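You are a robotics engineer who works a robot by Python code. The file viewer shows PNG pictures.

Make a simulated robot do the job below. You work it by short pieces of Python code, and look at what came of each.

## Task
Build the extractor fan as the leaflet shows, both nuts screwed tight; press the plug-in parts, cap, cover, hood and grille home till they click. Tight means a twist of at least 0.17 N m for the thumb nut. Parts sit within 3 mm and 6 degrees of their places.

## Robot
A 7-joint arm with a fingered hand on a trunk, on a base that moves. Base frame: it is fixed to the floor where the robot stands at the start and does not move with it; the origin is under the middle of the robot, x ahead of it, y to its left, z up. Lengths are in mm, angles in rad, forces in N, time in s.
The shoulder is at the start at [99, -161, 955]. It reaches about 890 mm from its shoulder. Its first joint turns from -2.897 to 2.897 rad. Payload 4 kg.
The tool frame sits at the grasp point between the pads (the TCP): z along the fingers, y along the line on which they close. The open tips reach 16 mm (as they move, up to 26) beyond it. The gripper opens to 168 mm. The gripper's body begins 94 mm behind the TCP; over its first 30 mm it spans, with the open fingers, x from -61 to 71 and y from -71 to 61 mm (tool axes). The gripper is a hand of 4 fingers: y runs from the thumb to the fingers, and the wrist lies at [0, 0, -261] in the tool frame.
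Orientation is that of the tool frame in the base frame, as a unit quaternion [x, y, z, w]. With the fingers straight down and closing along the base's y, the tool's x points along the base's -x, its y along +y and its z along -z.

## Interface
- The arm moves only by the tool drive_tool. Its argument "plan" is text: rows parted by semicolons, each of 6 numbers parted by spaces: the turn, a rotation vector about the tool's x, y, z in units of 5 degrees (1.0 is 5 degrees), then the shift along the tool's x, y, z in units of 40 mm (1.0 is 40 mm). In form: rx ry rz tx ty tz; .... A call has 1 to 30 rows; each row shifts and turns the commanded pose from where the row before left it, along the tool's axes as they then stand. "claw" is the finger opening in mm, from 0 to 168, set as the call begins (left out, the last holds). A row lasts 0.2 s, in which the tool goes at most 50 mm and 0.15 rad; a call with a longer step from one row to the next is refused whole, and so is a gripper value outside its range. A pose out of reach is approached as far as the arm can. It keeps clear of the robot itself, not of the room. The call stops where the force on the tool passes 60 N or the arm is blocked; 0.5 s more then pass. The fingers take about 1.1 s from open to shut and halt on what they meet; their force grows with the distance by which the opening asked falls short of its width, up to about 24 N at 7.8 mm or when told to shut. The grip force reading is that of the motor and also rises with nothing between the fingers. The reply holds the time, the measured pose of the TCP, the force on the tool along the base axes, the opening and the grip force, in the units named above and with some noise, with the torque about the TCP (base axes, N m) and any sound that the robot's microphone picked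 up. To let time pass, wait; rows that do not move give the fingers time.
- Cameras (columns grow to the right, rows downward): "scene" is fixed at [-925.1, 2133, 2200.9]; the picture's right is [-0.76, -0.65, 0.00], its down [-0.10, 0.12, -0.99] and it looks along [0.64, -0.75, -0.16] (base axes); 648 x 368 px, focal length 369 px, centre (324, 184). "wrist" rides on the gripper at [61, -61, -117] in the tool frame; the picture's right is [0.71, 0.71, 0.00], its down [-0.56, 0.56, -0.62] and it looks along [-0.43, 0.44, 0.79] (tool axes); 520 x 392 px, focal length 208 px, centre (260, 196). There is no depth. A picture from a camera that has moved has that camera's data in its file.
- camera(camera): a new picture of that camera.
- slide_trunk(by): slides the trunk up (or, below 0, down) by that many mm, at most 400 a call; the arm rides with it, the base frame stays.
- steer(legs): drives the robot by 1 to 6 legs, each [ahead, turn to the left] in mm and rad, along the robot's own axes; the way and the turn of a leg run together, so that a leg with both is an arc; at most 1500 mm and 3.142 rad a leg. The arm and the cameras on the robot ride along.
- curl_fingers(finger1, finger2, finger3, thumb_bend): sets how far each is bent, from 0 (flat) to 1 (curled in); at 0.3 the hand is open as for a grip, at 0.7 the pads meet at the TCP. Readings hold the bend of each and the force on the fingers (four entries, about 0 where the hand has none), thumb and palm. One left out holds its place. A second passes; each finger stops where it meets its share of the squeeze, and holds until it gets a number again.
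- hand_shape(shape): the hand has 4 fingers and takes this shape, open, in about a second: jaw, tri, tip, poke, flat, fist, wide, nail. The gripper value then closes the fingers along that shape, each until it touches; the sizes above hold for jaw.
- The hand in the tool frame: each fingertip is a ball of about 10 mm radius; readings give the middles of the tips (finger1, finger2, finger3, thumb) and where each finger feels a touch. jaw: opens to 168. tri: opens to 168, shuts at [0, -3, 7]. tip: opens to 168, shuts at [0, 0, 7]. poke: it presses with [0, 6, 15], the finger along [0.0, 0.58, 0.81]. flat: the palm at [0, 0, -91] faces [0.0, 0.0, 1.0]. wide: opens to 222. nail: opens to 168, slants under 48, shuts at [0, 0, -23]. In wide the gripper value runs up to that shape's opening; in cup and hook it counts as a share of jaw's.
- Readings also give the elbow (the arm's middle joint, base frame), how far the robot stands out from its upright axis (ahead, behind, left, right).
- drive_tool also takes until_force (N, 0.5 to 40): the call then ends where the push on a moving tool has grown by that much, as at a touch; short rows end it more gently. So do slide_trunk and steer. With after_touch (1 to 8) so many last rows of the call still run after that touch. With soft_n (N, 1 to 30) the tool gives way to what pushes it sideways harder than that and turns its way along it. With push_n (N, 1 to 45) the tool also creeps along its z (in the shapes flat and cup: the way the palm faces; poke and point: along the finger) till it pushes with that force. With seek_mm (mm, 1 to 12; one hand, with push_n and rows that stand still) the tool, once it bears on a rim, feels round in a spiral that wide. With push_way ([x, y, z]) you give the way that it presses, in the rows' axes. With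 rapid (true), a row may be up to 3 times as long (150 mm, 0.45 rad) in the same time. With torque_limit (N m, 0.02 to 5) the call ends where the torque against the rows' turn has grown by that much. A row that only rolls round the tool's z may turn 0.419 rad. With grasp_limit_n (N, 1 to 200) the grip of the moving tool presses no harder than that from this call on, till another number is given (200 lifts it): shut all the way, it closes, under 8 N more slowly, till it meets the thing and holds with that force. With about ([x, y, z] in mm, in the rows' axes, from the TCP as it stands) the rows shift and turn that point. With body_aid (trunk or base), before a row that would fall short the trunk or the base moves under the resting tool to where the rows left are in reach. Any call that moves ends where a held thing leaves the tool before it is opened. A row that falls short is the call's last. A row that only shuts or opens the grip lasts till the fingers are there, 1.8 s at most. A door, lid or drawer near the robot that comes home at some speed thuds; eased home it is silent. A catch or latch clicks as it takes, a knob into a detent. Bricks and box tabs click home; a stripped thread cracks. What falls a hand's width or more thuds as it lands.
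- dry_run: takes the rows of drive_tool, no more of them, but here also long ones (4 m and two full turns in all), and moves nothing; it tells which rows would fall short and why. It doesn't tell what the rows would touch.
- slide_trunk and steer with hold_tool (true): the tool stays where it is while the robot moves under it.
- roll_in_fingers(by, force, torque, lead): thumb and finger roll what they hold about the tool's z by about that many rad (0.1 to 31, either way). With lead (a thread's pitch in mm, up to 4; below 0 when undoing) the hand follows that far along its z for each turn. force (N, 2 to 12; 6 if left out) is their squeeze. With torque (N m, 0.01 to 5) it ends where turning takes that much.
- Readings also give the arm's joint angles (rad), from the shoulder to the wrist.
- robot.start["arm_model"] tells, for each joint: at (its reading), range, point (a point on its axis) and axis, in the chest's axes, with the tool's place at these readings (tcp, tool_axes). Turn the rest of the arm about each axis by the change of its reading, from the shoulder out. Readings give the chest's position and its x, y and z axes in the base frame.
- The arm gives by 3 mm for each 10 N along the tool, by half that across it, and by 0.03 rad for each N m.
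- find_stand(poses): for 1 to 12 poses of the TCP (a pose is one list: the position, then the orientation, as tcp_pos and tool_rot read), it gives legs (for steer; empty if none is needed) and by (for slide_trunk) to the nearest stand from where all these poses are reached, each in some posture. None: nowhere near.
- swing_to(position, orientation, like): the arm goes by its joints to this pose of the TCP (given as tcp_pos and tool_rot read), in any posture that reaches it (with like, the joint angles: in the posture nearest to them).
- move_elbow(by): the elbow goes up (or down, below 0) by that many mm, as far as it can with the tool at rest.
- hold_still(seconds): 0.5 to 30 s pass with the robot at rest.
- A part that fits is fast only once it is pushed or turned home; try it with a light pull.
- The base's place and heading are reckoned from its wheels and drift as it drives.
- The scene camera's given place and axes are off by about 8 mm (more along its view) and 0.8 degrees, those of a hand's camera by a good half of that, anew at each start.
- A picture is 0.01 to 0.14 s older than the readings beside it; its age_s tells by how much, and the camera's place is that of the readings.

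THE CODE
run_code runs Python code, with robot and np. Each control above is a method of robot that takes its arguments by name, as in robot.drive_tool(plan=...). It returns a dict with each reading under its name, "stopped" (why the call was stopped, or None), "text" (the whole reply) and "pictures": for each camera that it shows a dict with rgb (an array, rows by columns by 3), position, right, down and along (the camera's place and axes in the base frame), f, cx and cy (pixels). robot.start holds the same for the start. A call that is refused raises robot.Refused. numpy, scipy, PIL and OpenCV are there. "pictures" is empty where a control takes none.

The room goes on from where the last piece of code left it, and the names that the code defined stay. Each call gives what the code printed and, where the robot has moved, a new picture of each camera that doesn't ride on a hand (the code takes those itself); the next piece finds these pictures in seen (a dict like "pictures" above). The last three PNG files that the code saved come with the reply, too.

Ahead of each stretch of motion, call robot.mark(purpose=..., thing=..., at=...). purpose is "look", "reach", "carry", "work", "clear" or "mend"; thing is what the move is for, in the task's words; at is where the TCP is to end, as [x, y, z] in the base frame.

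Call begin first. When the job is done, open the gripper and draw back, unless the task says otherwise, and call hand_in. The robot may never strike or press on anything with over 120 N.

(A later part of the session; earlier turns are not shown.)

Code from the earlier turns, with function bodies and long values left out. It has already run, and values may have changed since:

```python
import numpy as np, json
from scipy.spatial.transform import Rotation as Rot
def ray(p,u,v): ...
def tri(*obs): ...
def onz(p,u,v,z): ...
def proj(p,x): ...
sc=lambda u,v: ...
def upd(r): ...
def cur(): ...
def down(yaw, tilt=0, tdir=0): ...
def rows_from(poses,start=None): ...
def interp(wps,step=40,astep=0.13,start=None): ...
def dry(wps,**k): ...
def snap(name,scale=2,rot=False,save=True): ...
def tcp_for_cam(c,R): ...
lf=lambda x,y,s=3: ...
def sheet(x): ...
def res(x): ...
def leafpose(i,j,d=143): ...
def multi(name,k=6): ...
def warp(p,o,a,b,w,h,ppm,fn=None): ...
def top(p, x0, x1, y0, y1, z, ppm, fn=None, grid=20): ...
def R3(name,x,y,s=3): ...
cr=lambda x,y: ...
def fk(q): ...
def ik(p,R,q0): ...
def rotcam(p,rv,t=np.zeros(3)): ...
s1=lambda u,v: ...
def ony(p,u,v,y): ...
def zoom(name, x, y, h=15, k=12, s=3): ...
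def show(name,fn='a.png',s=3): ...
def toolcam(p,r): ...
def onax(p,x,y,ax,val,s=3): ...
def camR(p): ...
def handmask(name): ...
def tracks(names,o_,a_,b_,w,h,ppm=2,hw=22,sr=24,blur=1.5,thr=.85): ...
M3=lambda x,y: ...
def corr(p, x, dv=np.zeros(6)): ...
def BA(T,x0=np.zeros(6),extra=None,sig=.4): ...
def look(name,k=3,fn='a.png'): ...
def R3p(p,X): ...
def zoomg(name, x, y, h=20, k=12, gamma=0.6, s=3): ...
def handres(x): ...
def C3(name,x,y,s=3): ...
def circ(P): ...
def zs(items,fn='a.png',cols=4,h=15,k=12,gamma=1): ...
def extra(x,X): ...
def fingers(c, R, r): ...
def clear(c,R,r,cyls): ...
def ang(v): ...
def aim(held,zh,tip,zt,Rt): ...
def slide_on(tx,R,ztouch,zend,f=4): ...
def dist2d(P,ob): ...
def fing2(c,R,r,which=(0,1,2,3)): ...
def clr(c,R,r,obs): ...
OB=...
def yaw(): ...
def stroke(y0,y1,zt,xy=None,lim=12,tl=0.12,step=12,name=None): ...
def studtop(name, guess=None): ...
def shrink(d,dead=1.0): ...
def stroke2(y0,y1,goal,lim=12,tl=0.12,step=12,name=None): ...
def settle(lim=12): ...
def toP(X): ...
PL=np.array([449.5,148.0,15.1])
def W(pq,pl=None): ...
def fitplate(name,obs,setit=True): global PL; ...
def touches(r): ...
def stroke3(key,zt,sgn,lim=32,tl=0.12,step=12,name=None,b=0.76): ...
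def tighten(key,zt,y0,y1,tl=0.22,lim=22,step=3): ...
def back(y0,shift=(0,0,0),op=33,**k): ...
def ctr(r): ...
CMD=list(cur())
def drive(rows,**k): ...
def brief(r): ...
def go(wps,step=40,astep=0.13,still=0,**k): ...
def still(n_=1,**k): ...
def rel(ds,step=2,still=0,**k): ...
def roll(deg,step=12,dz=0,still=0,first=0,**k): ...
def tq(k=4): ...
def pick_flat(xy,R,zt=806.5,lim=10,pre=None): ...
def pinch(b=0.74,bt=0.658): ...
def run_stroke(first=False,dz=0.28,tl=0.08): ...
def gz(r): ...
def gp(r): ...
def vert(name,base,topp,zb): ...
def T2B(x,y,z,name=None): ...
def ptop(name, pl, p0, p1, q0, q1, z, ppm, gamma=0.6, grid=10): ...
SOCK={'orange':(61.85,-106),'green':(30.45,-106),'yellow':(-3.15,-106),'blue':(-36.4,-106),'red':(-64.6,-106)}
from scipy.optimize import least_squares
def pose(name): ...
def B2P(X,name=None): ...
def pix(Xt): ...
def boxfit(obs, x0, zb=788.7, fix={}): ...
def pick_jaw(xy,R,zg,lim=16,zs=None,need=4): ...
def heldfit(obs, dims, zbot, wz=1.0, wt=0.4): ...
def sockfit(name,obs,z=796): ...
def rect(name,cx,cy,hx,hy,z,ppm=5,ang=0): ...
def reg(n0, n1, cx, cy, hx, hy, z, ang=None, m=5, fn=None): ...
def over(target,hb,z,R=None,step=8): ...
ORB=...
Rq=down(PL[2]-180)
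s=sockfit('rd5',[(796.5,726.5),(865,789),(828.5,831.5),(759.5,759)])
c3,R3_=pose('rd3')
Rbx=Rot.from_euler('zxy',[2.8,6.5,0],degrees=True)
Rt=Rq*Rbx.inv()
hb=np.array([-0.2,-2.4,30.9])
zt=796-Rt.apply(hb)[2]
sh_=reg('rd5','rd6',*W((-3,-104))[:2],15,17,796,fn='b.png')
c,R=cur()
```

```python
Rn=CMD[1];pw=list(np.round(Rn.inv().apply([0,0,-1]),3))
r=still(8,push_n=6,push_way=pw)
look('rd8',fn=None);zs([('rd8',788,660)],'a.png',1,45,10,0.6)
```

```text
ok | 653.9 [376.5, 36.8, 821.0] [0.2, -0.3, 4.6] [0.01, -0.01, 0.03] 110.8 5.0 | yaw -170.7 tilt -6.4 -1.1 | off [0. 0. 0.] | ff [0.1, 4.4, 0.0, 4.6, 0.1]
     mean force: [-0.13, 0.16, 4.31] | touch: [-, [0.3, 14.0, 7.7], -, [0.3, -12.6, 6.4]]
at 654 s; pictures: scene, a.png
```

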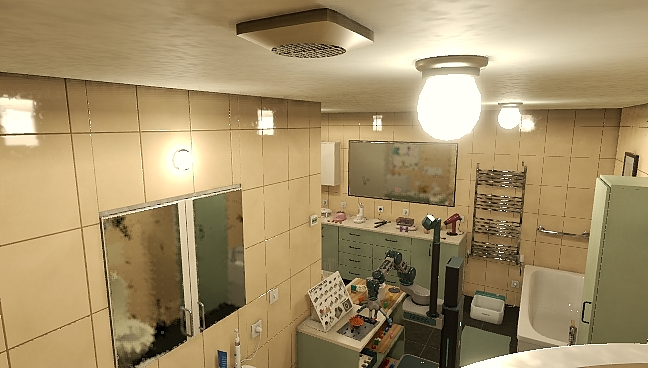

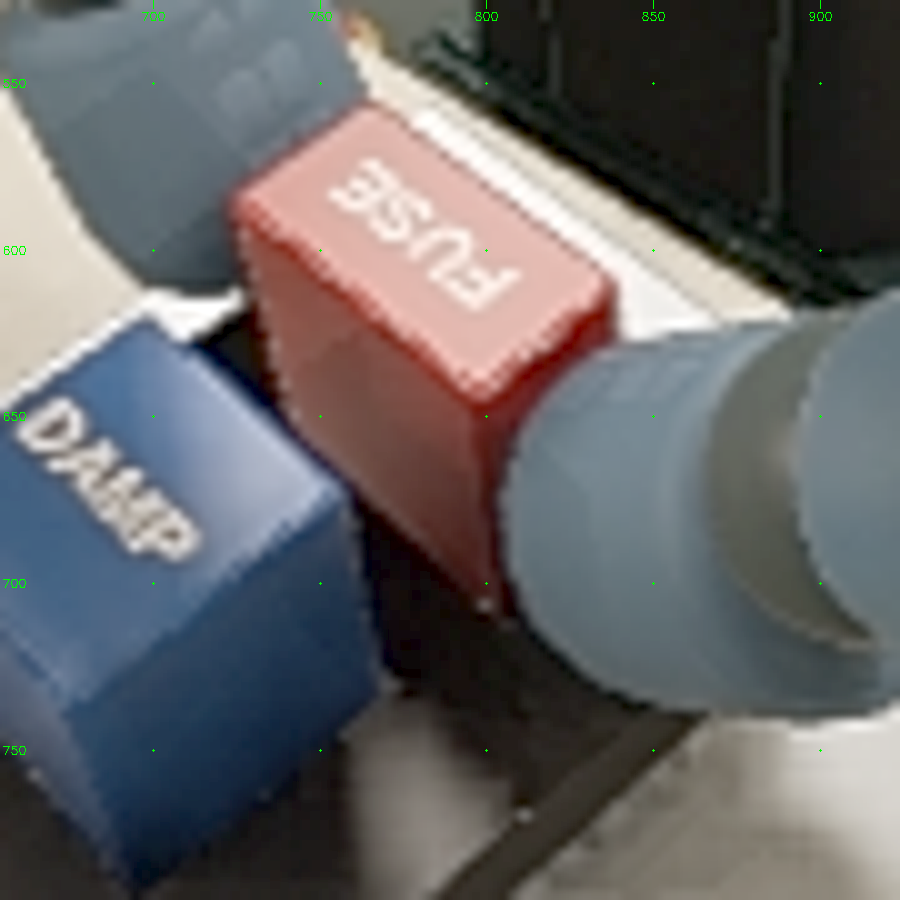

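```python
r=pinch(0.61,0.61);brief(r)
c,R=cur();topc=T2B(781,599,822.3,'rd8');print(topc,s)
p=CMD[0].copy()
r=go([((p[0],p[1]+1,835),Rt,7),((s[0]+0.3,s[1]+0.4,846),Rq,7)])
r=pinch(0.705,0.695);brief(r);print(r['fingertips'])
look('rd9',fn=None);zs([('rd9',788,660)],'a.png',1,45,10,0.6)
```

```text
ok | 654.9 [377.4, 36.6, 816.9] [0.2, 0.6, -0.2] [0.0, -0.04, -0.02] 113.0 0.1 | yaw -170.7 tilt -6.5 -1.1 | off [ 0.9 -0.2 -4.1] | ff [0.1, 0.0, 0.0, 0.0, 0.1]
     mean force: [0.07, 0.02, 0.99]
[377.05225054  35.07475355 822.3       ] [377.50145655  34.72348193]
ok | 656.4 [379.4, 34.7, 842.6] [0.7, 0.8, 0.5] [0.04, -0.03, 0.0] 113.1 0.0 | yaw -173.6 tilt -0.1 -0.0 | off [ 1.1 -0.3 -2.4] | ff [0.1, 0.0, 0.1, 0.1, 0.0]
ok | 657.6 [379.7, 34.5, 842.7] [-0.6, -0.1, 0.0] [-0.01, 0.02, 0.0] 110.6 0.1 | yaw -173.6 tilt -0.2 -0.0 | off [ 1.4 -0.5 -2.3] | ff [0.1, 0.0, 0.1, 0.0, 0.0]
     mean force: [0.04, 0.17, 0.05]
[[122.8, -0.4, -13.0], [-0.4, 16.3, 8.4], [-123.2, 0.1, -12.5], [0.4, -12.8, 6.9]]
at 658 s; pictures: scene, a.png
```

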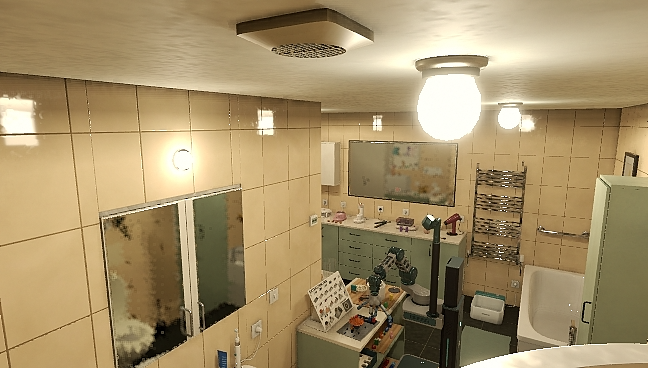

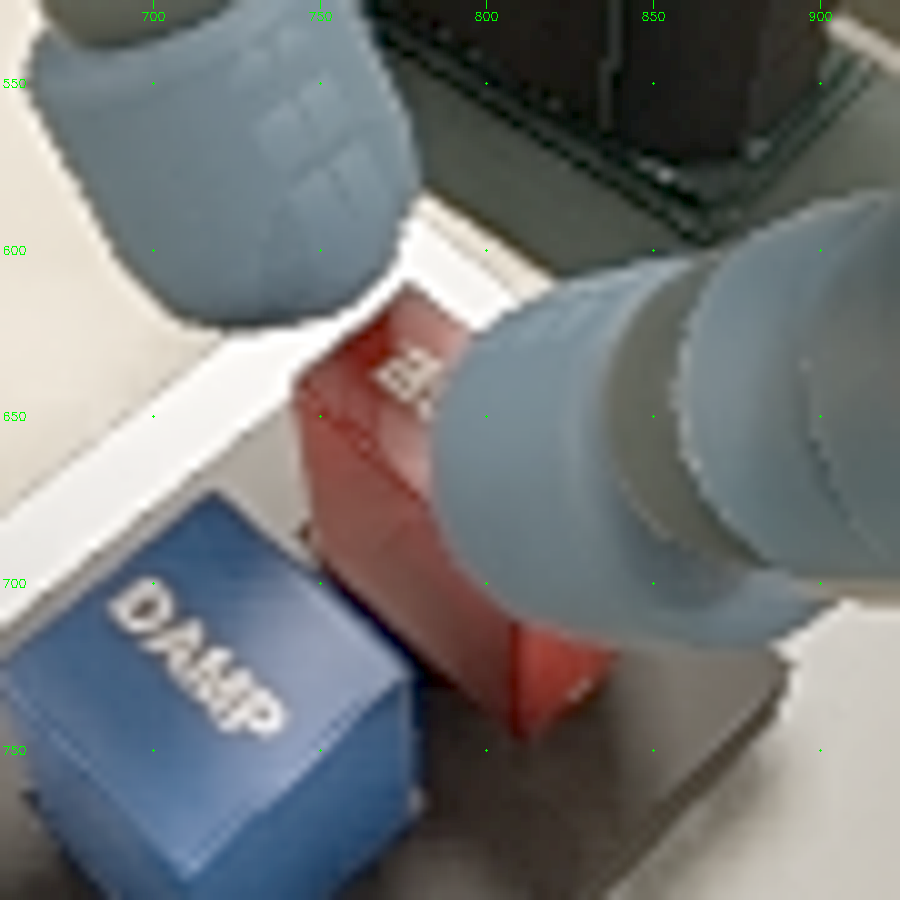

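```python
r=pinch(0.73,0.705);print(r['fingertips'],r['finger forces'])
ft=np.array(r['fingertips']);mid=(ft[1]+ft[3])/2
c,R=cur();tc=(T2B(742,640,822.3,'rd9')+T2B(777,609,822.3,'rd9'))/2+12.7*np.array([-np.sin(np.radians(6.3)),np.cos(np.radians(6.3)),0])
d=tc-(c+R.apply([mid[0],mid[1],20]));print(tc,d)
if np.linalg.norm(d[:2])>4 or ft[1][1]-ft[3][1]>25: raise RuntimeError('check')
r=rel([(d[0],d[1],-1,2),(0,0,-14,1.5)],until_force=11)
```

```text
[[122.8, -0.4, -13.0], [0.7, 5.0, 4.4], [-123.2, 0.1, -12.5], [-0.2, -10.8, 6.9]] [0.0, 0.0, 0.0, 0.1, 0.0, 0.0]
[378.45293955  35.70353814 822.3       ] [-1.17554684 -1.62629379 -0.38851737]
stopped in row 12: the force on the tool changed by as much as was asked | 661.5 [377.7, 34.1, 835.2] [-1.8, 0.4, 3.8] [0.08, 0.01, 0.01] 110.5 2.7 | yaw -173.5 tilt 0.6 0.0 | off [ 0.6  0.7 -0. ] | ff [0.1, 0.1, 0.0, 5.4, 0.0]
     touch: [-, -, -, [-1.5, -8.5, 14.5]] | heard: snap
at 661 s; pictures: scene
```

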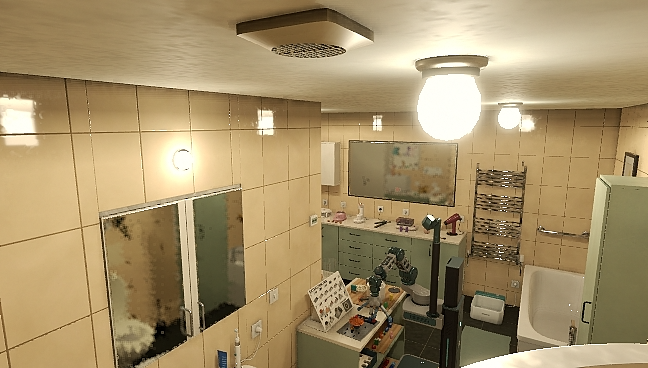

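```python
robot.mark(purpose='clear',thing='red plug-in',at=[385,15,868])
p=CMD[0].copy()
r=go([((p[0],p[1],846),Rq,10),((p[0]+3,p[1]-22,868),down(-170),25)])
look('rd10');zs([('rd10',790,800)],'b.png',1,50,10,0.6)
```

```text
ok | 662.8 [380.6, 10.7, 867.7] [-0.4, 0.0, 0.6] [0.0, -0.03, -0.03] 110.5 0.0 | yaw -169.9 tilt 0.2 0.0 | off [ 0.3 -0.5 -0.2] | ff [0.0, 0.0, 0.1, 0.0, 0.0]
at 663 s; pictures: scene, a.png, b.png
```

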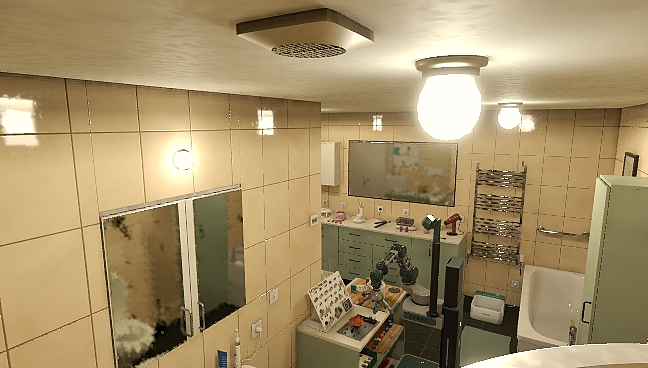

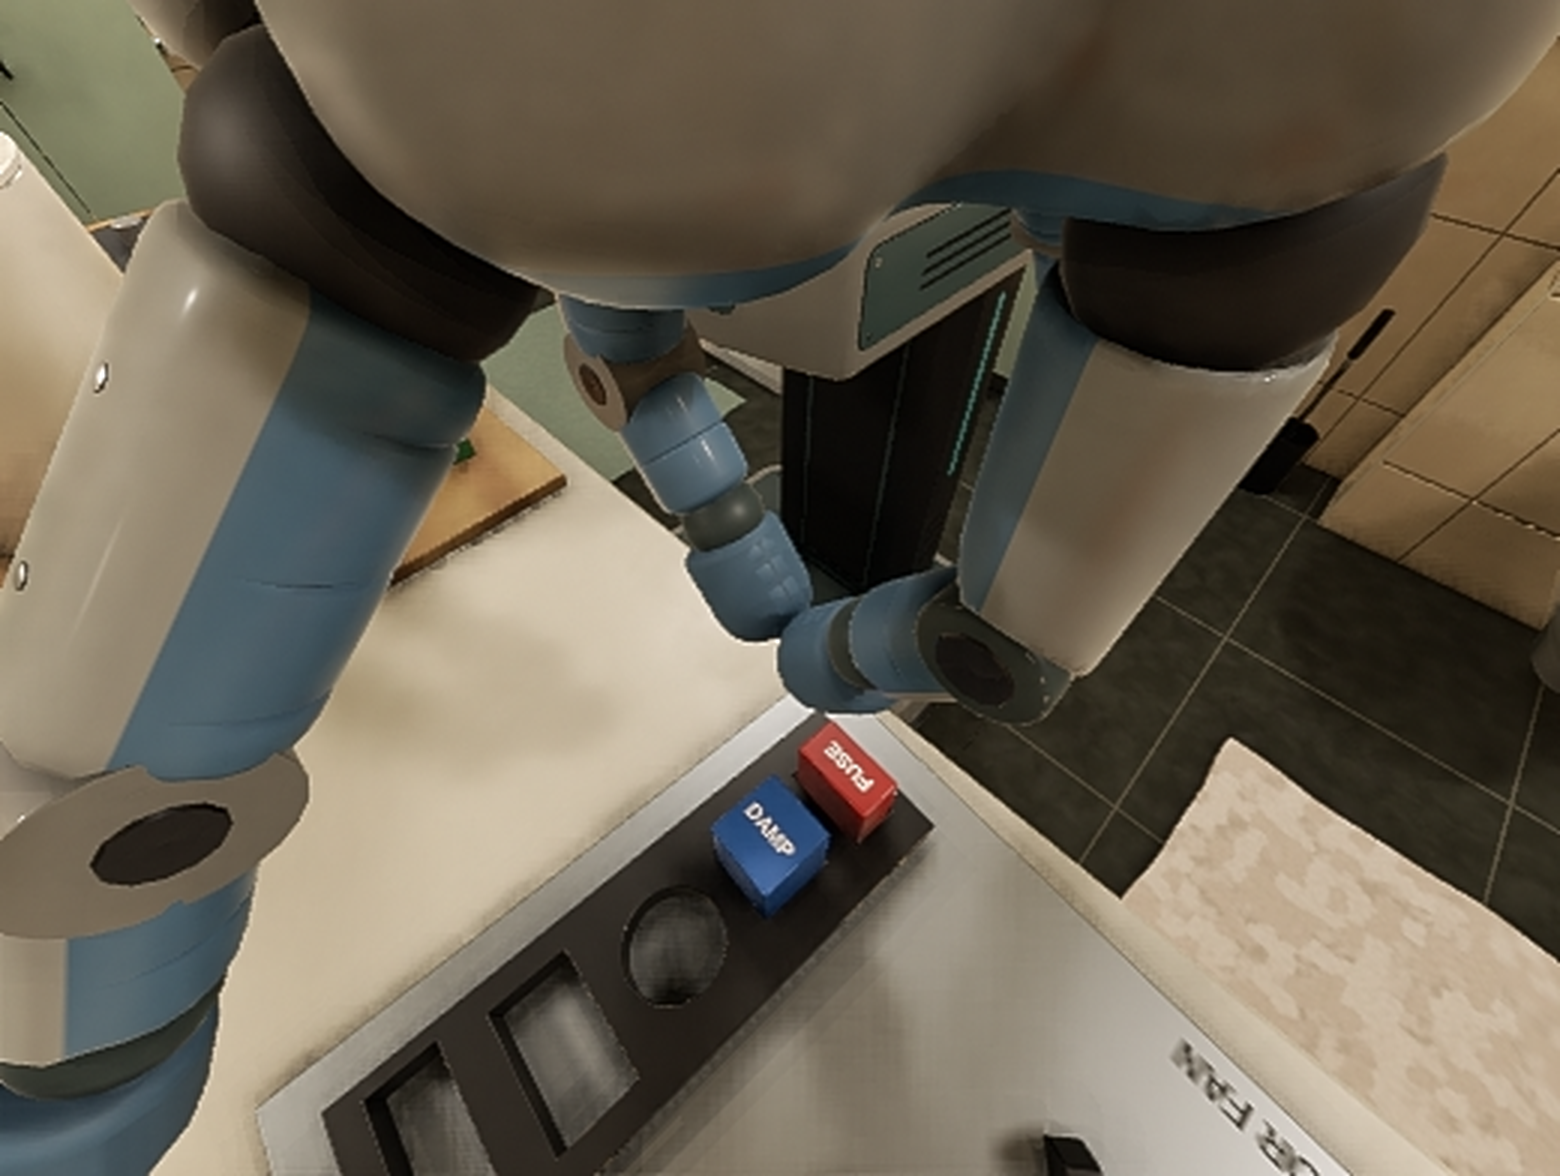

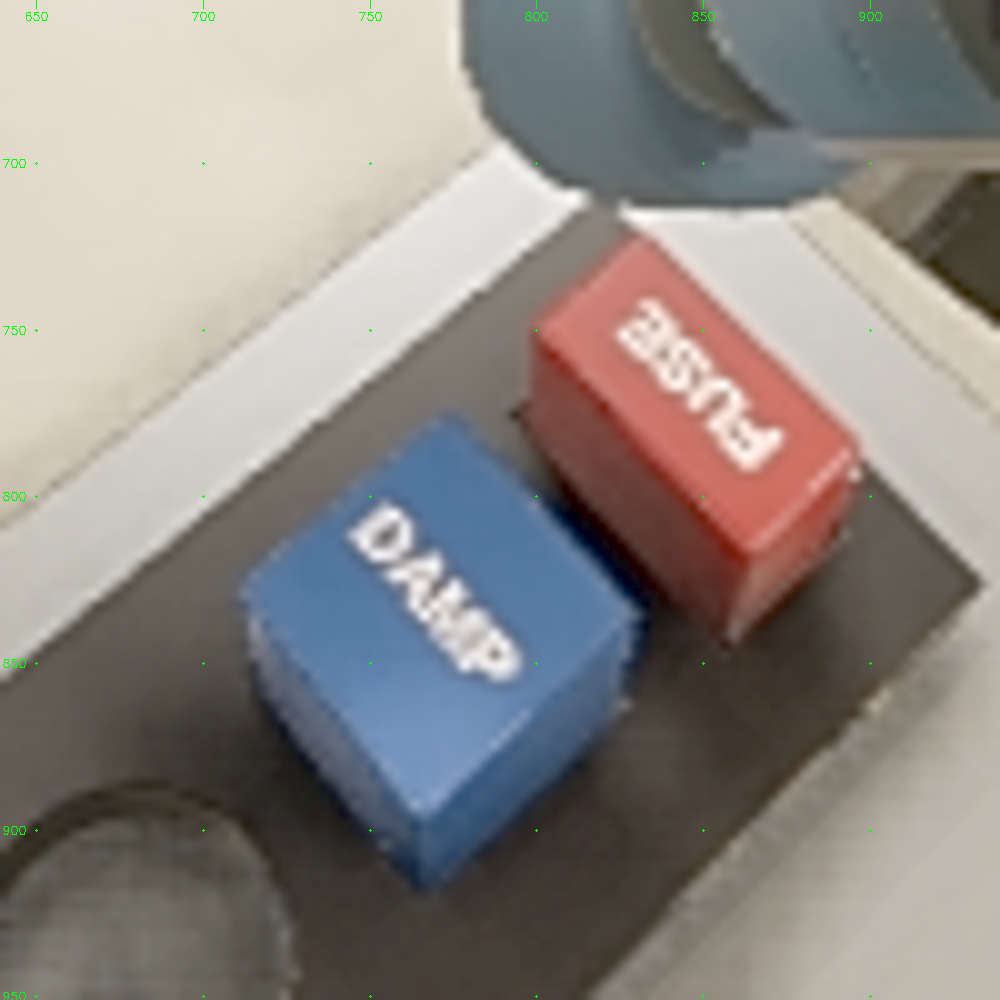

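```python
n_='rd10'
boxfit([(n_,(-1,-1,1),(831,720)),(n_,(-1,1,1),(897,783)),(n_,(1,1,1),(863,818)),(n_,(1,-1,1),(797,751)),(n_,(1,1,0),(858,843))],[377,34,6,13.3,25.4,21],zb=796)
boxfit([(n_,(-1,-1,1),(773,772)),(n_,(-1,1,1),(831,834)),(n_,(1,1,1),(766,894)),(n_,(1,-1,1),(711,829)),(n_,(1,1,0),(767,917))],[405,37,6,21,21,24],zb=796)
print(tri(C3('rd10',797,751),C3('rd9',742,640)), tri(C3('rd10',773,772),C3('rd9',703,672)))
print(T2B(933,825,796),T2B(322,1114,796),W((-78.5,-81)),W((78.5,-131)))
```

```text
{'cx': np.float64(377.54), 'cy': np.float64(35.59), 'yaw': np.float64(8.79), 'w': np.float64(13.49), 'l': np.float64(25.17), 'h': np.float64(22.31)} res [-0.4  0.4  0.9  0.2  1.3  0.1  0.   0.  -2.1 -0.7]
{'cx': np.float64(405.0), 'cy': np.float64(38.94), 'yaw': np.float64(7.79), 'w': np.float64(21.21), 'l': np.float64(20.9), 'h': np.float64(27.09)} res [ 0.8  0.6 -1.3 -1.   0.1  1.5 -0.1 -1.   0.7 -0. ]
(array([389.8,  30. , 833.8]), [0.4, 0.4]) (array([398.9,  29.3, 829.1]), [1.6, 1.6])
[360.52329239  58.0929106  796.        ] [521.44447763  26.46539668 796.        ] [360.35821475  56.29615273   0.        ] [521.87962522  23.74106158   0.        ]
at 663 s; pictures: none, as the robot has not moved
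```

```python
robot.mark(purpose='reach',thing='orange plug-in',at=[639.5,-173.7,818])
Ro=down(-53.5);oc=np.array(ORB[:2])
print(clr((*oc,818),Ro,31,{k:OB[k] for k in ('hood','rim','flap')}))
wps=[((420,-40,885),down(-140),25),((520,-135,895),down(-85),30),((615,-168,885),Ro,32),((*oc,868),Ro,16)]
print(dry(wps)['text'][:30])
r=go(wps,claw=42,grasp_limit_n=16,still=1);print(r['fingertips'])
look('or1')
```

```text
{'hood': 10.4, 'rim': 26.4, 'flap': 49.9}
20 every row is in reach
fingertips at the last pose, as now bent (base frame): [[567.0, -74.0, 881.0], [645.0, -170.0, 864.0], [713.0, -272.0, 881.0], [632.0, -179.0, 861.0]]
every row is in reach
fingerti
ok | 667.2 [641.0, -173.6, 867.3] [-1.0, -0.6, -0.5] [-0.02, 0.03, -0.01] 42.2 0.1 | yaw -53.5 tilt 0.1 -0.1 | off [ 1.   0.  -0.5] | ff [0.0, 0.0, 0.0, 0.1, 0.0]
[[30.6, -0.1, 6.9], [-0.1, 29.7, 6.6], [-30.9, 0.1, 6.0], [0.1, -29.4, 6.2]]
at 667 s; pictures: scene, a.png
```

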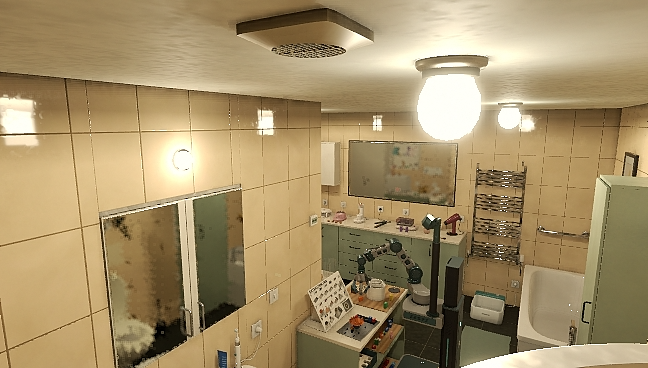

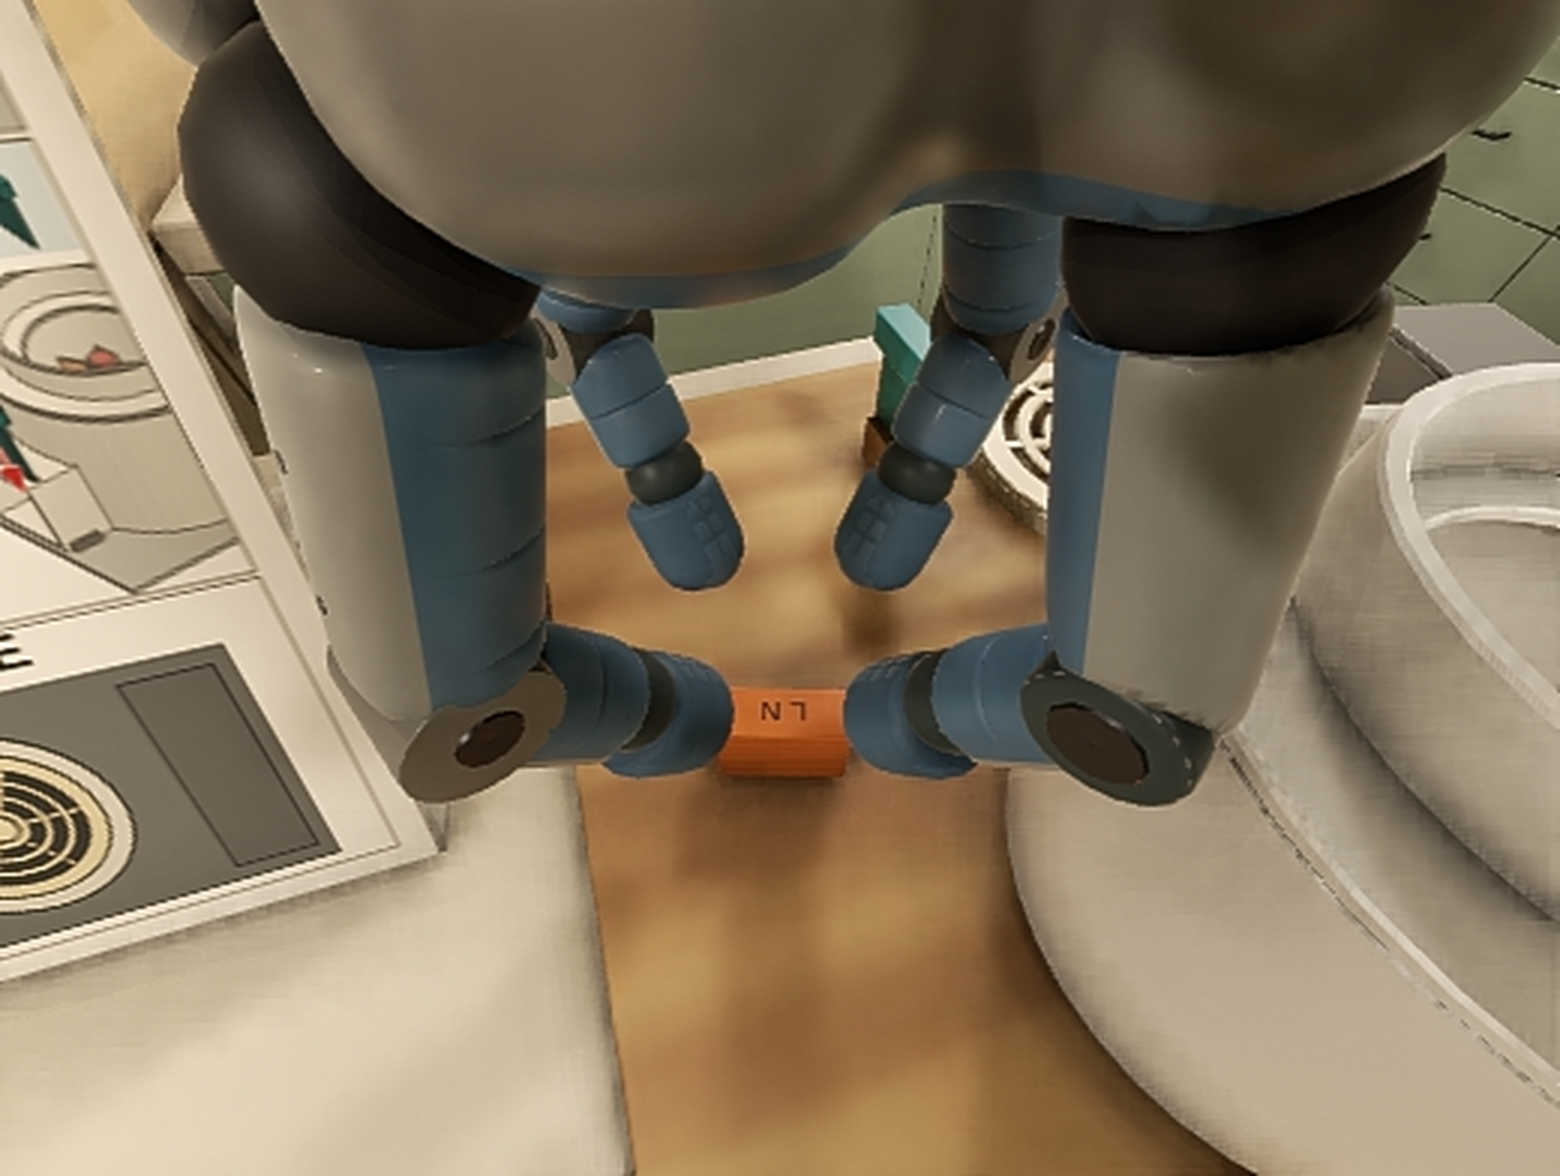

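```python
a,b=T2B(721,776,788.7),T2B(845,777,788.7);u=(a-b)/np.linalg.norm(a-b);cc=(a+b)/2+7.75*np.array([u[1],-u[0],0]);print(cc,np.linalg.norm(a-b),np.degrees(np.arctan2(u[1],u[0])))
if np.linalg.norm(cc[:2]-oc)>3.5: raise RuntimeError('differs')
r=pick_jaw(0.3*oc+0.7*cc[:2]-[0.5,0],Ro,817.5,lim=16)
zb_=cur()[0][2]-788.7;print('bottom in tool',zb_)
look('or2',fn=None);zs([('or2',788,640)],'a.png',1,45,10,0.7)
```

```text
[ 638.64091636 -172.3136735   788.7       ] 39.577577012290305 81.40416923117756
ok | 668.0 [639.0, -172.2, 843.7] [-0.6, -0.1, -0.3] [0.0, 0.01, 0.01] 42.2 0.0 | yaw -53.5 tilt 0.1 -0.1 | off [0.6 0.5 0.2] | ff [0.1, 0.0, 0.1, 0.0, 0.0]
ok | 669.8 [639.3, -173.3, 816.3] [0.4, 0.3, 0.7] [-0.01, 0.0, 0.01] 42.2 0.0 | yaw -53.5 tilt 0.1 -0.1 | off [ 0.6 -0.4 -0.8] | ff [0.0, 0.1, 0.0, 0.0, 0.0]
ok | 671.3 [639.2, -173.3, 816.3] [-1.0, 0.4, 0.0] [0.02, -0.03, 0.01] 26.0 15.9 | yaw -53.5 tilt 0.1 -0.1 | off [ 0.5 -0.4 -0.8] | ff [10.5, 11.2, 15.5, 16.3, 0.0]
     mean force: [0.15, 0.05, 0.22] | touch: [[14.7, 4.3, 8.4], [2.6, 15.2, 7.6], [-17.1, -4.8, 6.3], [-3.9, -15.1, 5.0]]
[[16.9, 0.4, 4.0], [-0.4, 18.2, 5.4], [-22.0, 0.4, 6.2], [0.3, -19.1, 4.7]] [-1.2, 0.0, 0]
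bottom in tool 27.59999999999991
at 671 s; pictures: scene, a.png
```

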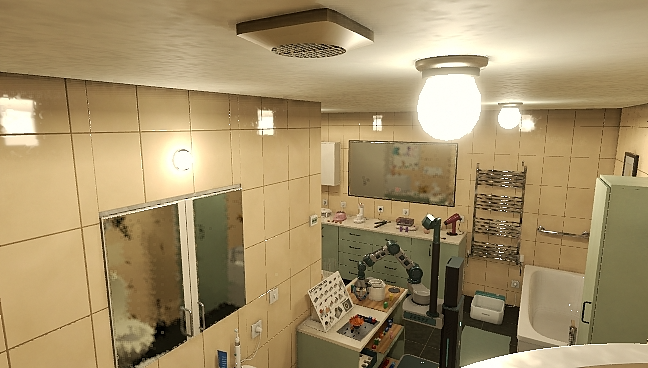

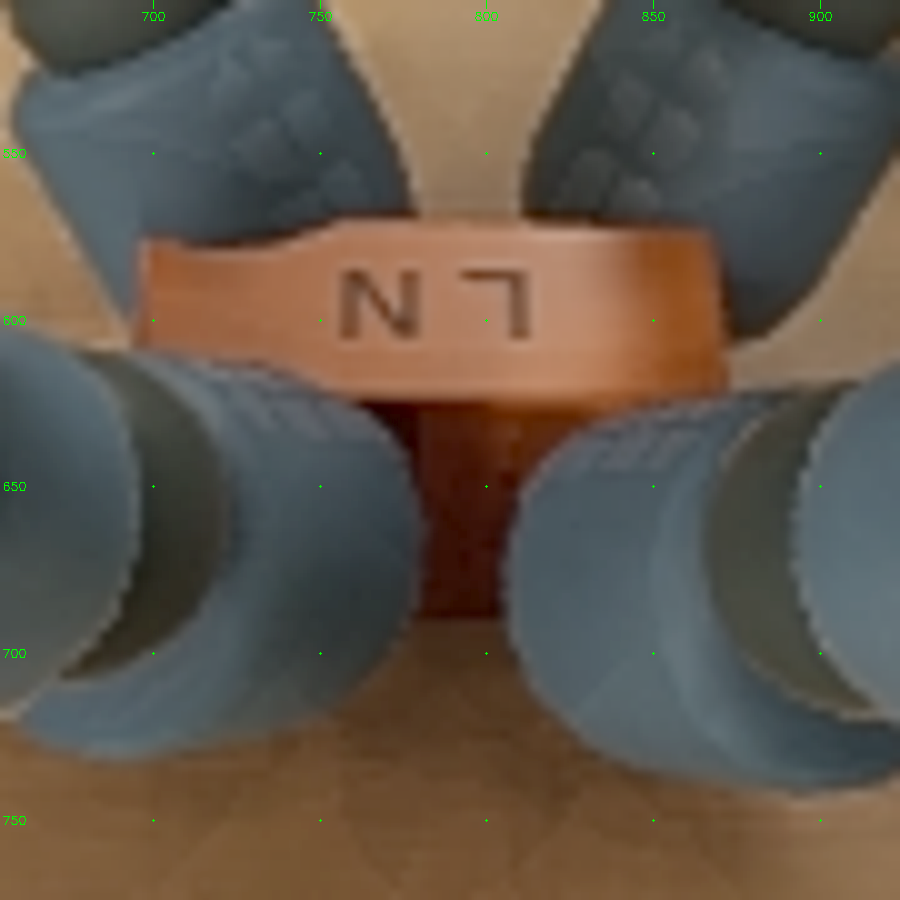

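```python
S=W(SOCK['orange'])[:2]+[0.5,1.8];Ro2=down(-53.5+(PL[2]+8.55))
robot.mark(purpose='carry',thing='orange plug-in',at=[*S.round(1),813])
c=CMD[0].copy()
wps=[((c[0],c[1],830),Ro,7),((c[0]-3,c[1]+3,872),Ro,22),((560,-140,890),down(-49),42),((515,-30,880),down(-42),42),((S[0]+15,S[1]-4,858),Ro2,36),((S[0]+15,S[1]+1.5,850),Ro2,10)]
print(dry(wps)['text'][:30])
r=go(wps,still=1)
look('or3');zs([('or3',788,680)],'b.png',1,50,10,0.6)
```

```text
13 every row is in reach
fingertips at the last pose, as now bent (base frame): [[505.0, 61.0, 846.0], [529.0, 65.0, 845.0], [535.0, 37.0, 844.0], [506.0, 36.0, 845.0]]
every row is in reach
fingerti
ok | 674.6 [517.5, 49.7, 849.5] [0.5, -0.4, 0.3] [-0.01, 0.01, 0.04] 26.0 16.4 | yaw -38.9 tilt -0.1 -0.2 | off [-0.4 -0.3 -0.4] | ff [9.1, 10.0, 17.0, 17.8, 0.1]
     touch: [[13.6, 3.5, 6.6], [3.0, 14.1, 7.6], [-17.0, -4.3, 4.8], [-4.1, -14.0, 4.9]]
at 675 s; pictures: scene, a.png, b.png
```

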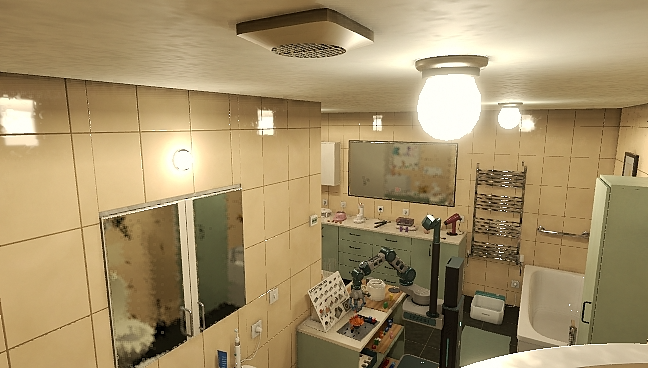

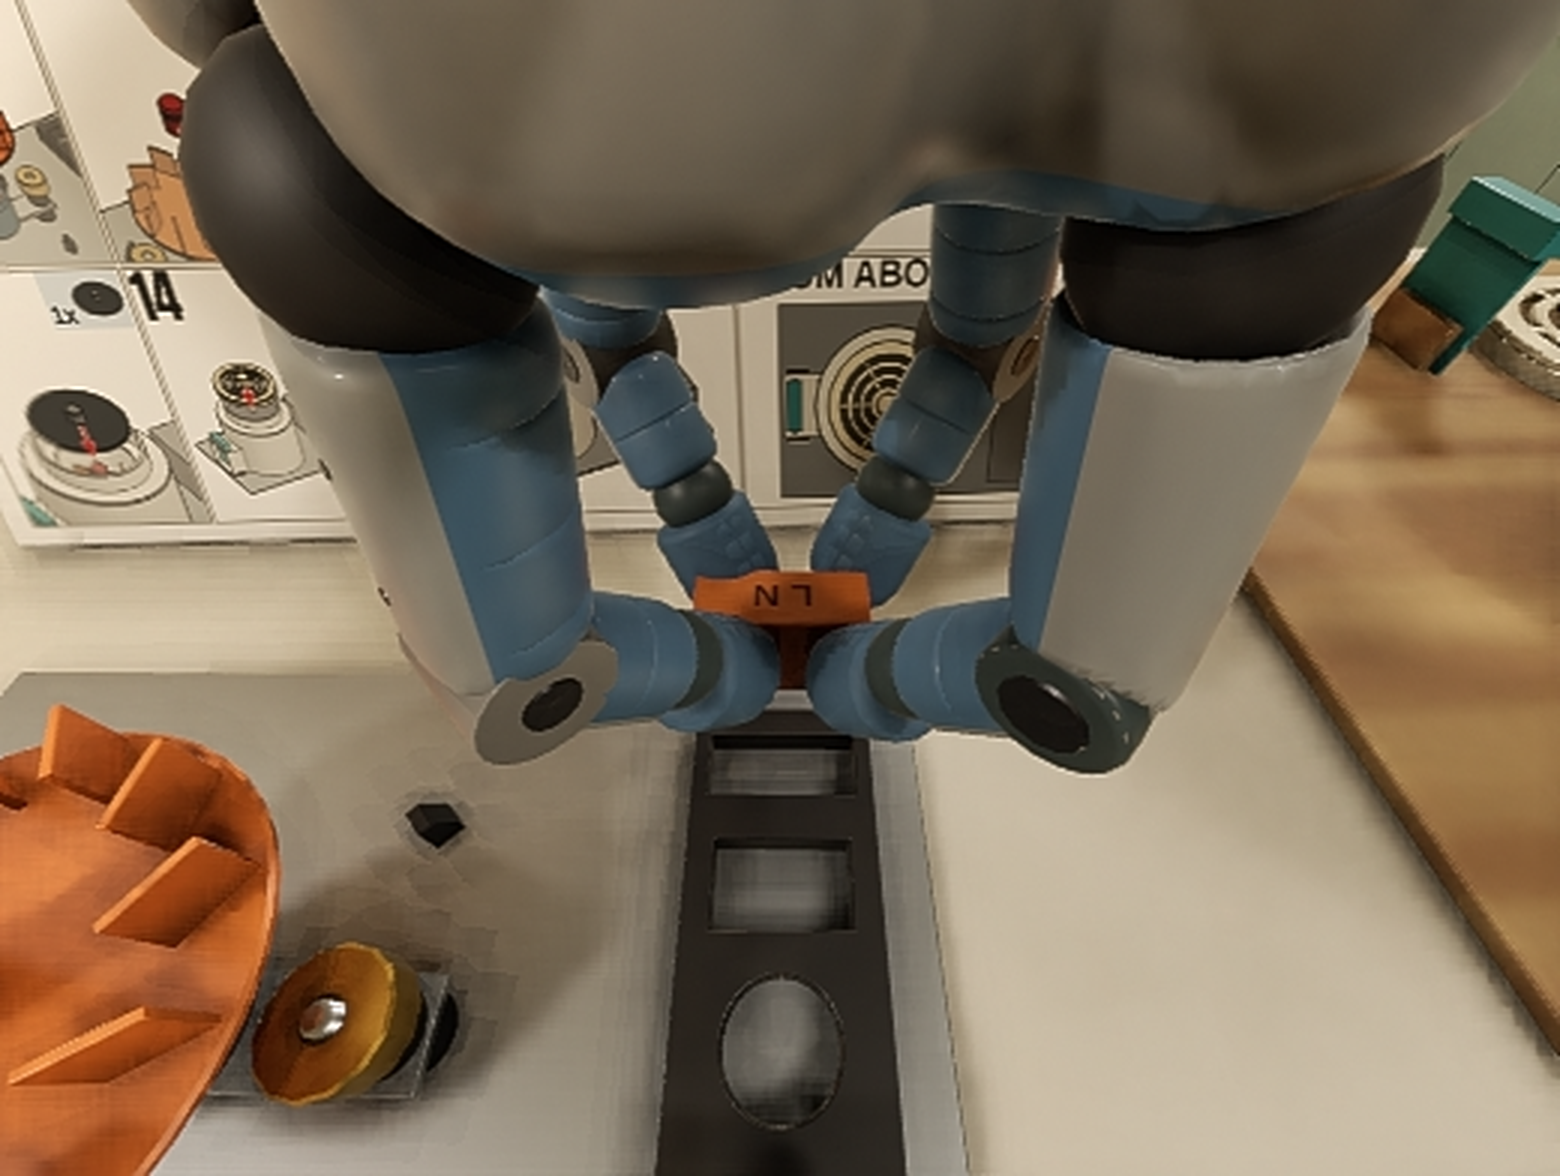

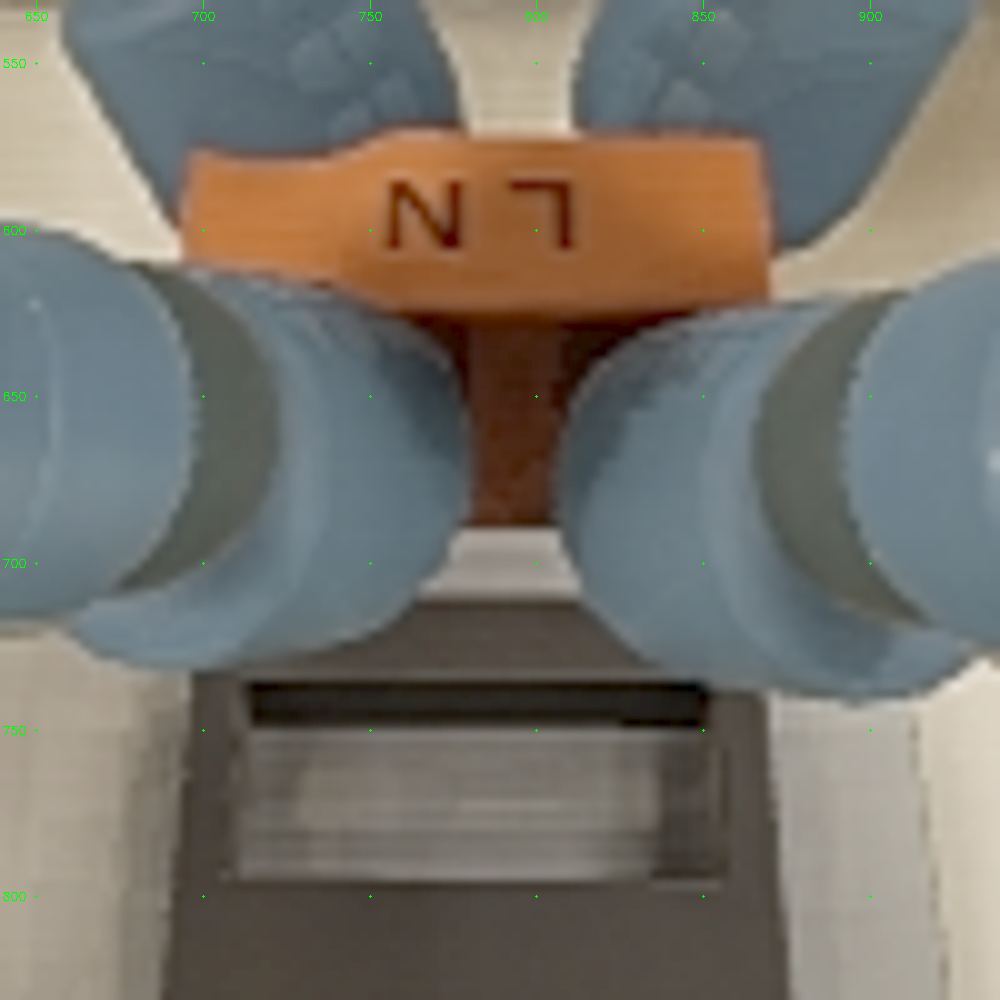

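```python
def heldfit(obs,dims,zbot,wz=1.0,wt=0.4,turn=0):
    def P(x,s): return np.array(x[:3])+Rot.from_euler('zxy',x[3:6],degrees=True).apply([s[0]*dims[0]/2,s[1]*dims[1]/2,-s[2]*dims[2]])
    def f(x):
        o=[]
        for s,u in obs:
            e=pix(P(x,s))-np.array([0 if v is None else v for v in u]);o+=[e[i] for i in (0,1) if u[i] is not None]
        return np.r_[o,(x[2]-zbot)*wz,x[4]*wt,x[5]*wt]
    o=least_squares(f,[0,0,zbot,turn,0,0]);print('held bottom',o.x[:3].round(2),'turn',o.x[3].round(2),'tilt',o.x[4:].round(2),'res',o.fun.round(1));return o.x
h=heldfit([((-1,1,1),(696,571.5)),((-1,-1,1),(867.5,571.5)),((1,1,1),(690.5,625.5)),((1,-1,1),(873,626)),((1,0,0),(None,689.5))],(15.5,39.9,28.8),27.6,wz=2,wt=0.5,turn=-45)
s=sockfit('or3',[(710,733.5),(853,734),(857.5,796.5),(705.5,796)])
hb=h[:3]
```

```text
held bottom [ 0.44  1.48 26.95] turn -45.29 tilt [0.31 0.28] res [ 1.1 -0.1 -1.   0.1  0.7  0.3 -0.7  0.  -0.  -1.3  0.2  0.1]
socket [501.4   49.14] sides [np.float64(41.5), np.float64(18.3), np.float64(41.5), np.float64(18.3)] yaw [6.3 6.4 6.4 6.6]
at 675 s; pictures: none, as the robot has not moved
```

```python
hb=np.array([0.3,1.4,27.3])
r=over(s,hb,828.5)
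look('or4',fn=None);sh_=reg('or3','or4',*W((12,-106))[:2],22,29,796,fn='a.png')
c,R=cur();e=s+sh_-(c+R.apply(hb))[:2];print('left',e.round(2))
zs([('or4',788,740)],'b.png',1,50,10,0.6)
```

```text
move [-16.85  -1.8 ]
ok | 676.3 [500.0, 47.4, 829.1] [-0.1, 0.2, 0.5] [-0.02, -0.01, 0.0] 27.2 16.3 | yaw -38.9 tilt -0.1 -0.2 | off [-0.8 -0.5  0.4] | ff [8.3, 9.1, 18.5, 19.3, 0.1]
     touch: [[13.7, 3.9, 5.0], [3.1, 15.3, 7.4], [-17.4, -3.9, 4.3], [-3.8, -14.9, 4.6]]
reg shift [-1.28 -1.15] score 0.79
left [-0.63 -0.65]
at 676 s; pictures: scene, a.png, b.png
```

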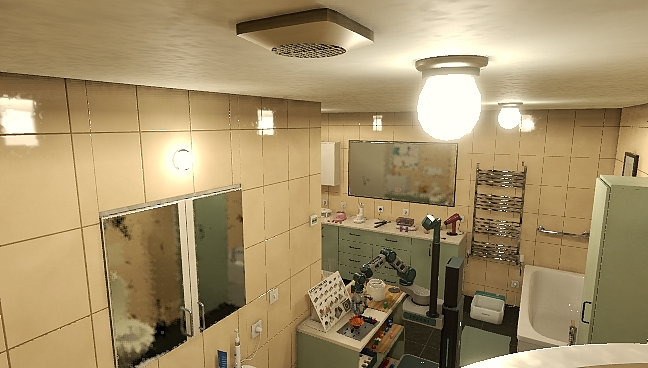

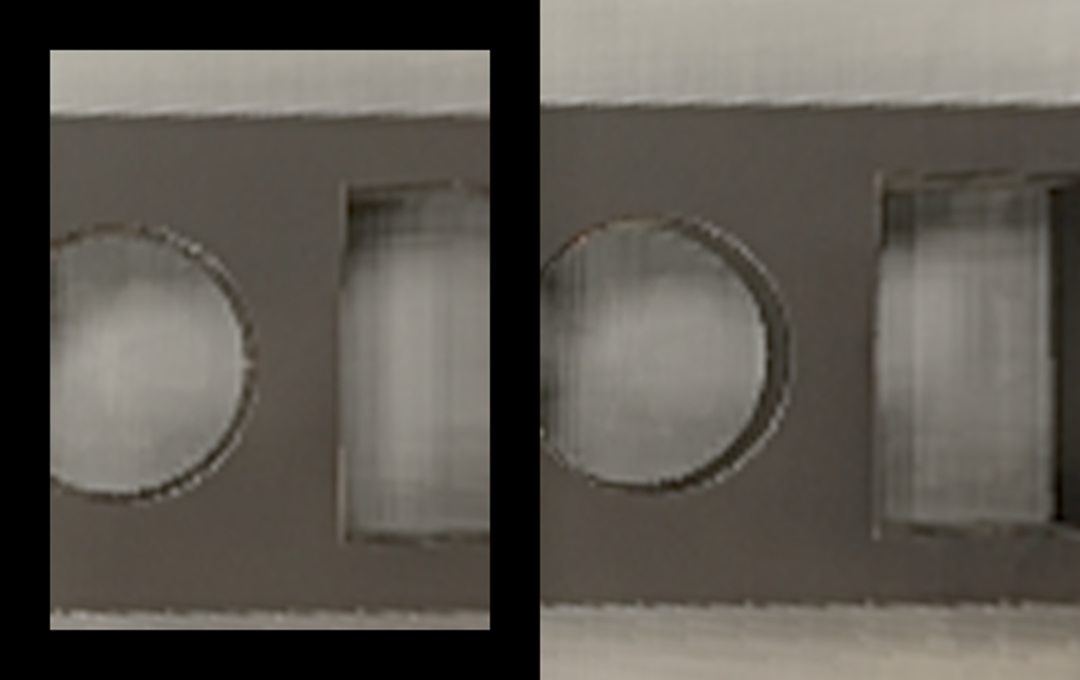

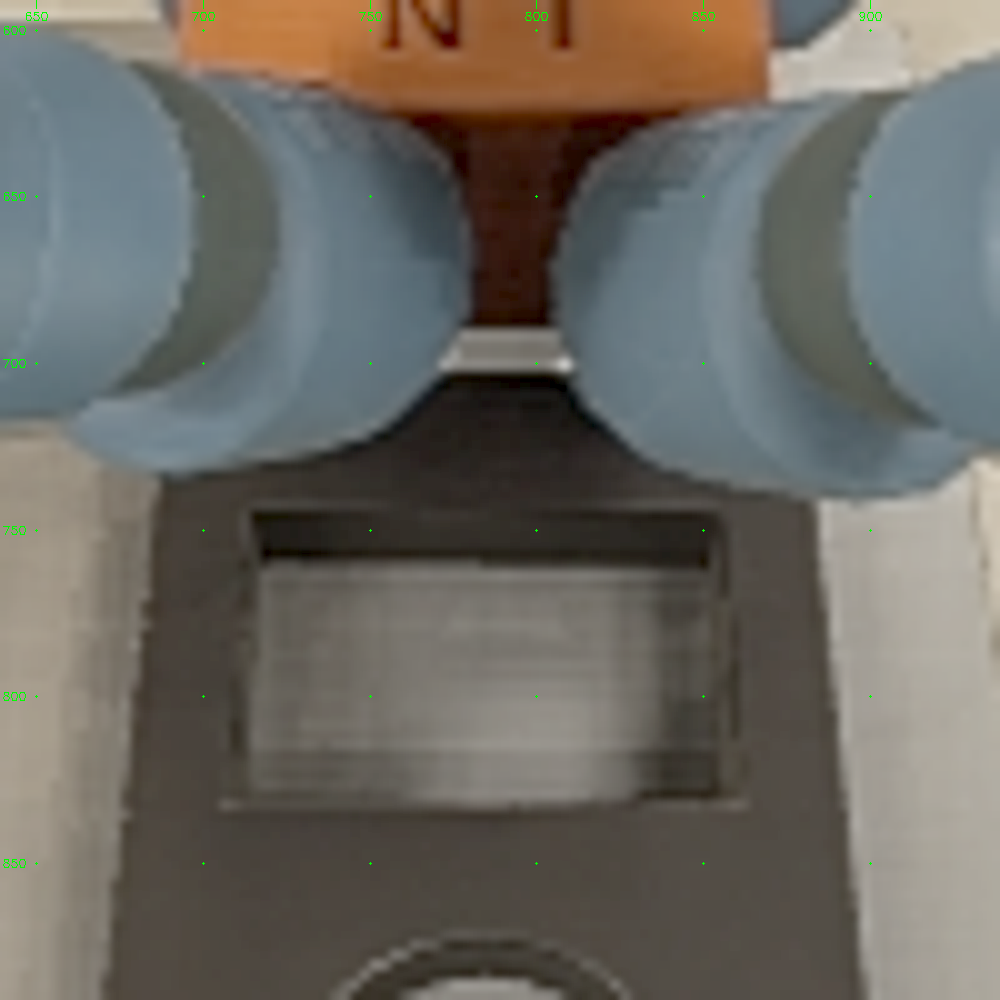

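```python
robot.mark(purpose='work',thing='orange plug-in',at=[499.5,46.8,813])
r=rel([(e[0]*.7,e[1]*.8,-2.5,1.5),(0,0,-17,1.5)],until_force=7)
```

```text
stopped in row 14: the force on the tool changed by as much as was asked | 679.7 [501.1, 48.2, 813.7] [1.7, -1.6, 0.4] [-0.01, -0.03, 0.03] 27.3 15.7 | yaw -38.9 tilt -0.1 -0.3 | off [0.8 0.8 0. ] | ff [6.3, 8.0, 19.5, 19.9, 0.1]
     touch: [[13.7, 2.3, 4.8], [3.0, 14.4, 6.3], [-17.1, -3.9, 5.6], [-4.0, -15.9, 5.1]] | heard: snap
at 680 s; pictures: scene
```

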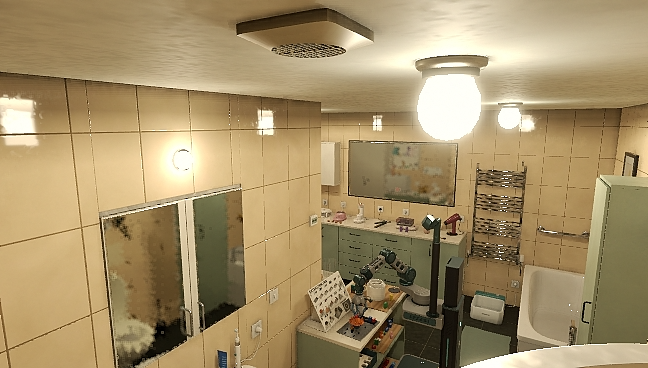

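```python
r=rel([(0,0,3,0.8)],until_force=2.5)
if not r['stopped']: raise RuntimeError('came free')
robot.mark(purpose='clear',thing='orange plug-in',at=[501,48,860])
r=still(1,claw=44)
c=CMD[0].copy()
r=go([((c[0],c[1],826),Ro2,6),((c[0],c[1],858),Ro2,22)])
look('or5',fn='b.png')
robot.mark(purpose='reach',thing='green plug-in',at=[429.7,-204,830])
Rg=down(-40)
wps=[((480,-20,880),Rg,35),((440,-170,890),Rg,45),((431,-203,878),Rg,18)]
print(dry(wps)['text'][:200]);print(dry(wps+[((429.7,-204,828),Rg,20)])['text'][:200])
```

```text
stopped in row 3: the force on the tool changed by as much as was asked | 680.8 [501.1, 48.3, 813.7] [1.7, -2.0, 0.9] [-0.01, -0.01, 0.01] 27.2 16.4 | yaw -38.9 tilt -0.2 -0.2 | off [0.8 0.9 0. ] | ff [6.2, 7.8, 19.6, 19.4, 0.0]
     touch: [[14.5, 3.9, 5.0], [3.5, 14.5, 7.1], [-17.1, -4.2, 4.3], [-3.9, -15.3, 4.7]]
ok | 682.3 [501.3, 47.9, 812.3] [0.5, 0.7, -0.9] [0.04, 0.02, -0.02] 41.9 0.2 | yaw -38.7 tilt -0.2 -0.2 | off [ 1.   0.5 -1.4] | ff [6.5, 5.9, 3.3, 2.1, 0.0]
     mean force: [0.98, -0.66, 1.28] | touch: [[15.6, 5.4, 1.6], [4.8, 17.4, 2.4], [-17.0, -5.2, 2.0], [-5.9, -16.0, 3.0]] | heard: pop
ok | 683.8 [501.2, 47.9, 858.7] [-0.9, 0.8, 0.3] [0.0, 0.0, 0.02] 44.2 0.1 | yaw -38.7 tilt -0.1 -0.2 | off [0.6 0.3 0.5] | ff [0.1, 0.0, 0.0, 0.0, 0.0]
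10 every row is in reach
fingertips at the last pose, as now bent (base frame): [[407.0, -183.0, 870.0], [451.0, -180.0, 870.0], [456.0, -224.0, 870.0], [411.0, -228.0, 870.0]]
every row is in reach
fingertips at the last pose, as now bent (base frame): [[407.0, -183.0, 870.0], [451.0, -180.0, 870.0], [456.0, -224.0, 870.0], [411.0, -228.0, 870.0]]
13 every row is in reach
fingertips at the last pose, as now bent (base frame): [[405.0, -184.0, 820.0], [450.0, -181.0, 820.0], [454.0, -225.0, 819.0], [409.0, -229.0, 820.0]]
every row is in reach
fingertips at the last pose, as now bent (base frame): [[405.0, -184.0, 820.0], [450.0, -181.0, 820.0], [454.0, -225.0, 819.0], [409.0, -229.0, 820.0]]
at 684 s; pictures: scene, b.png
```

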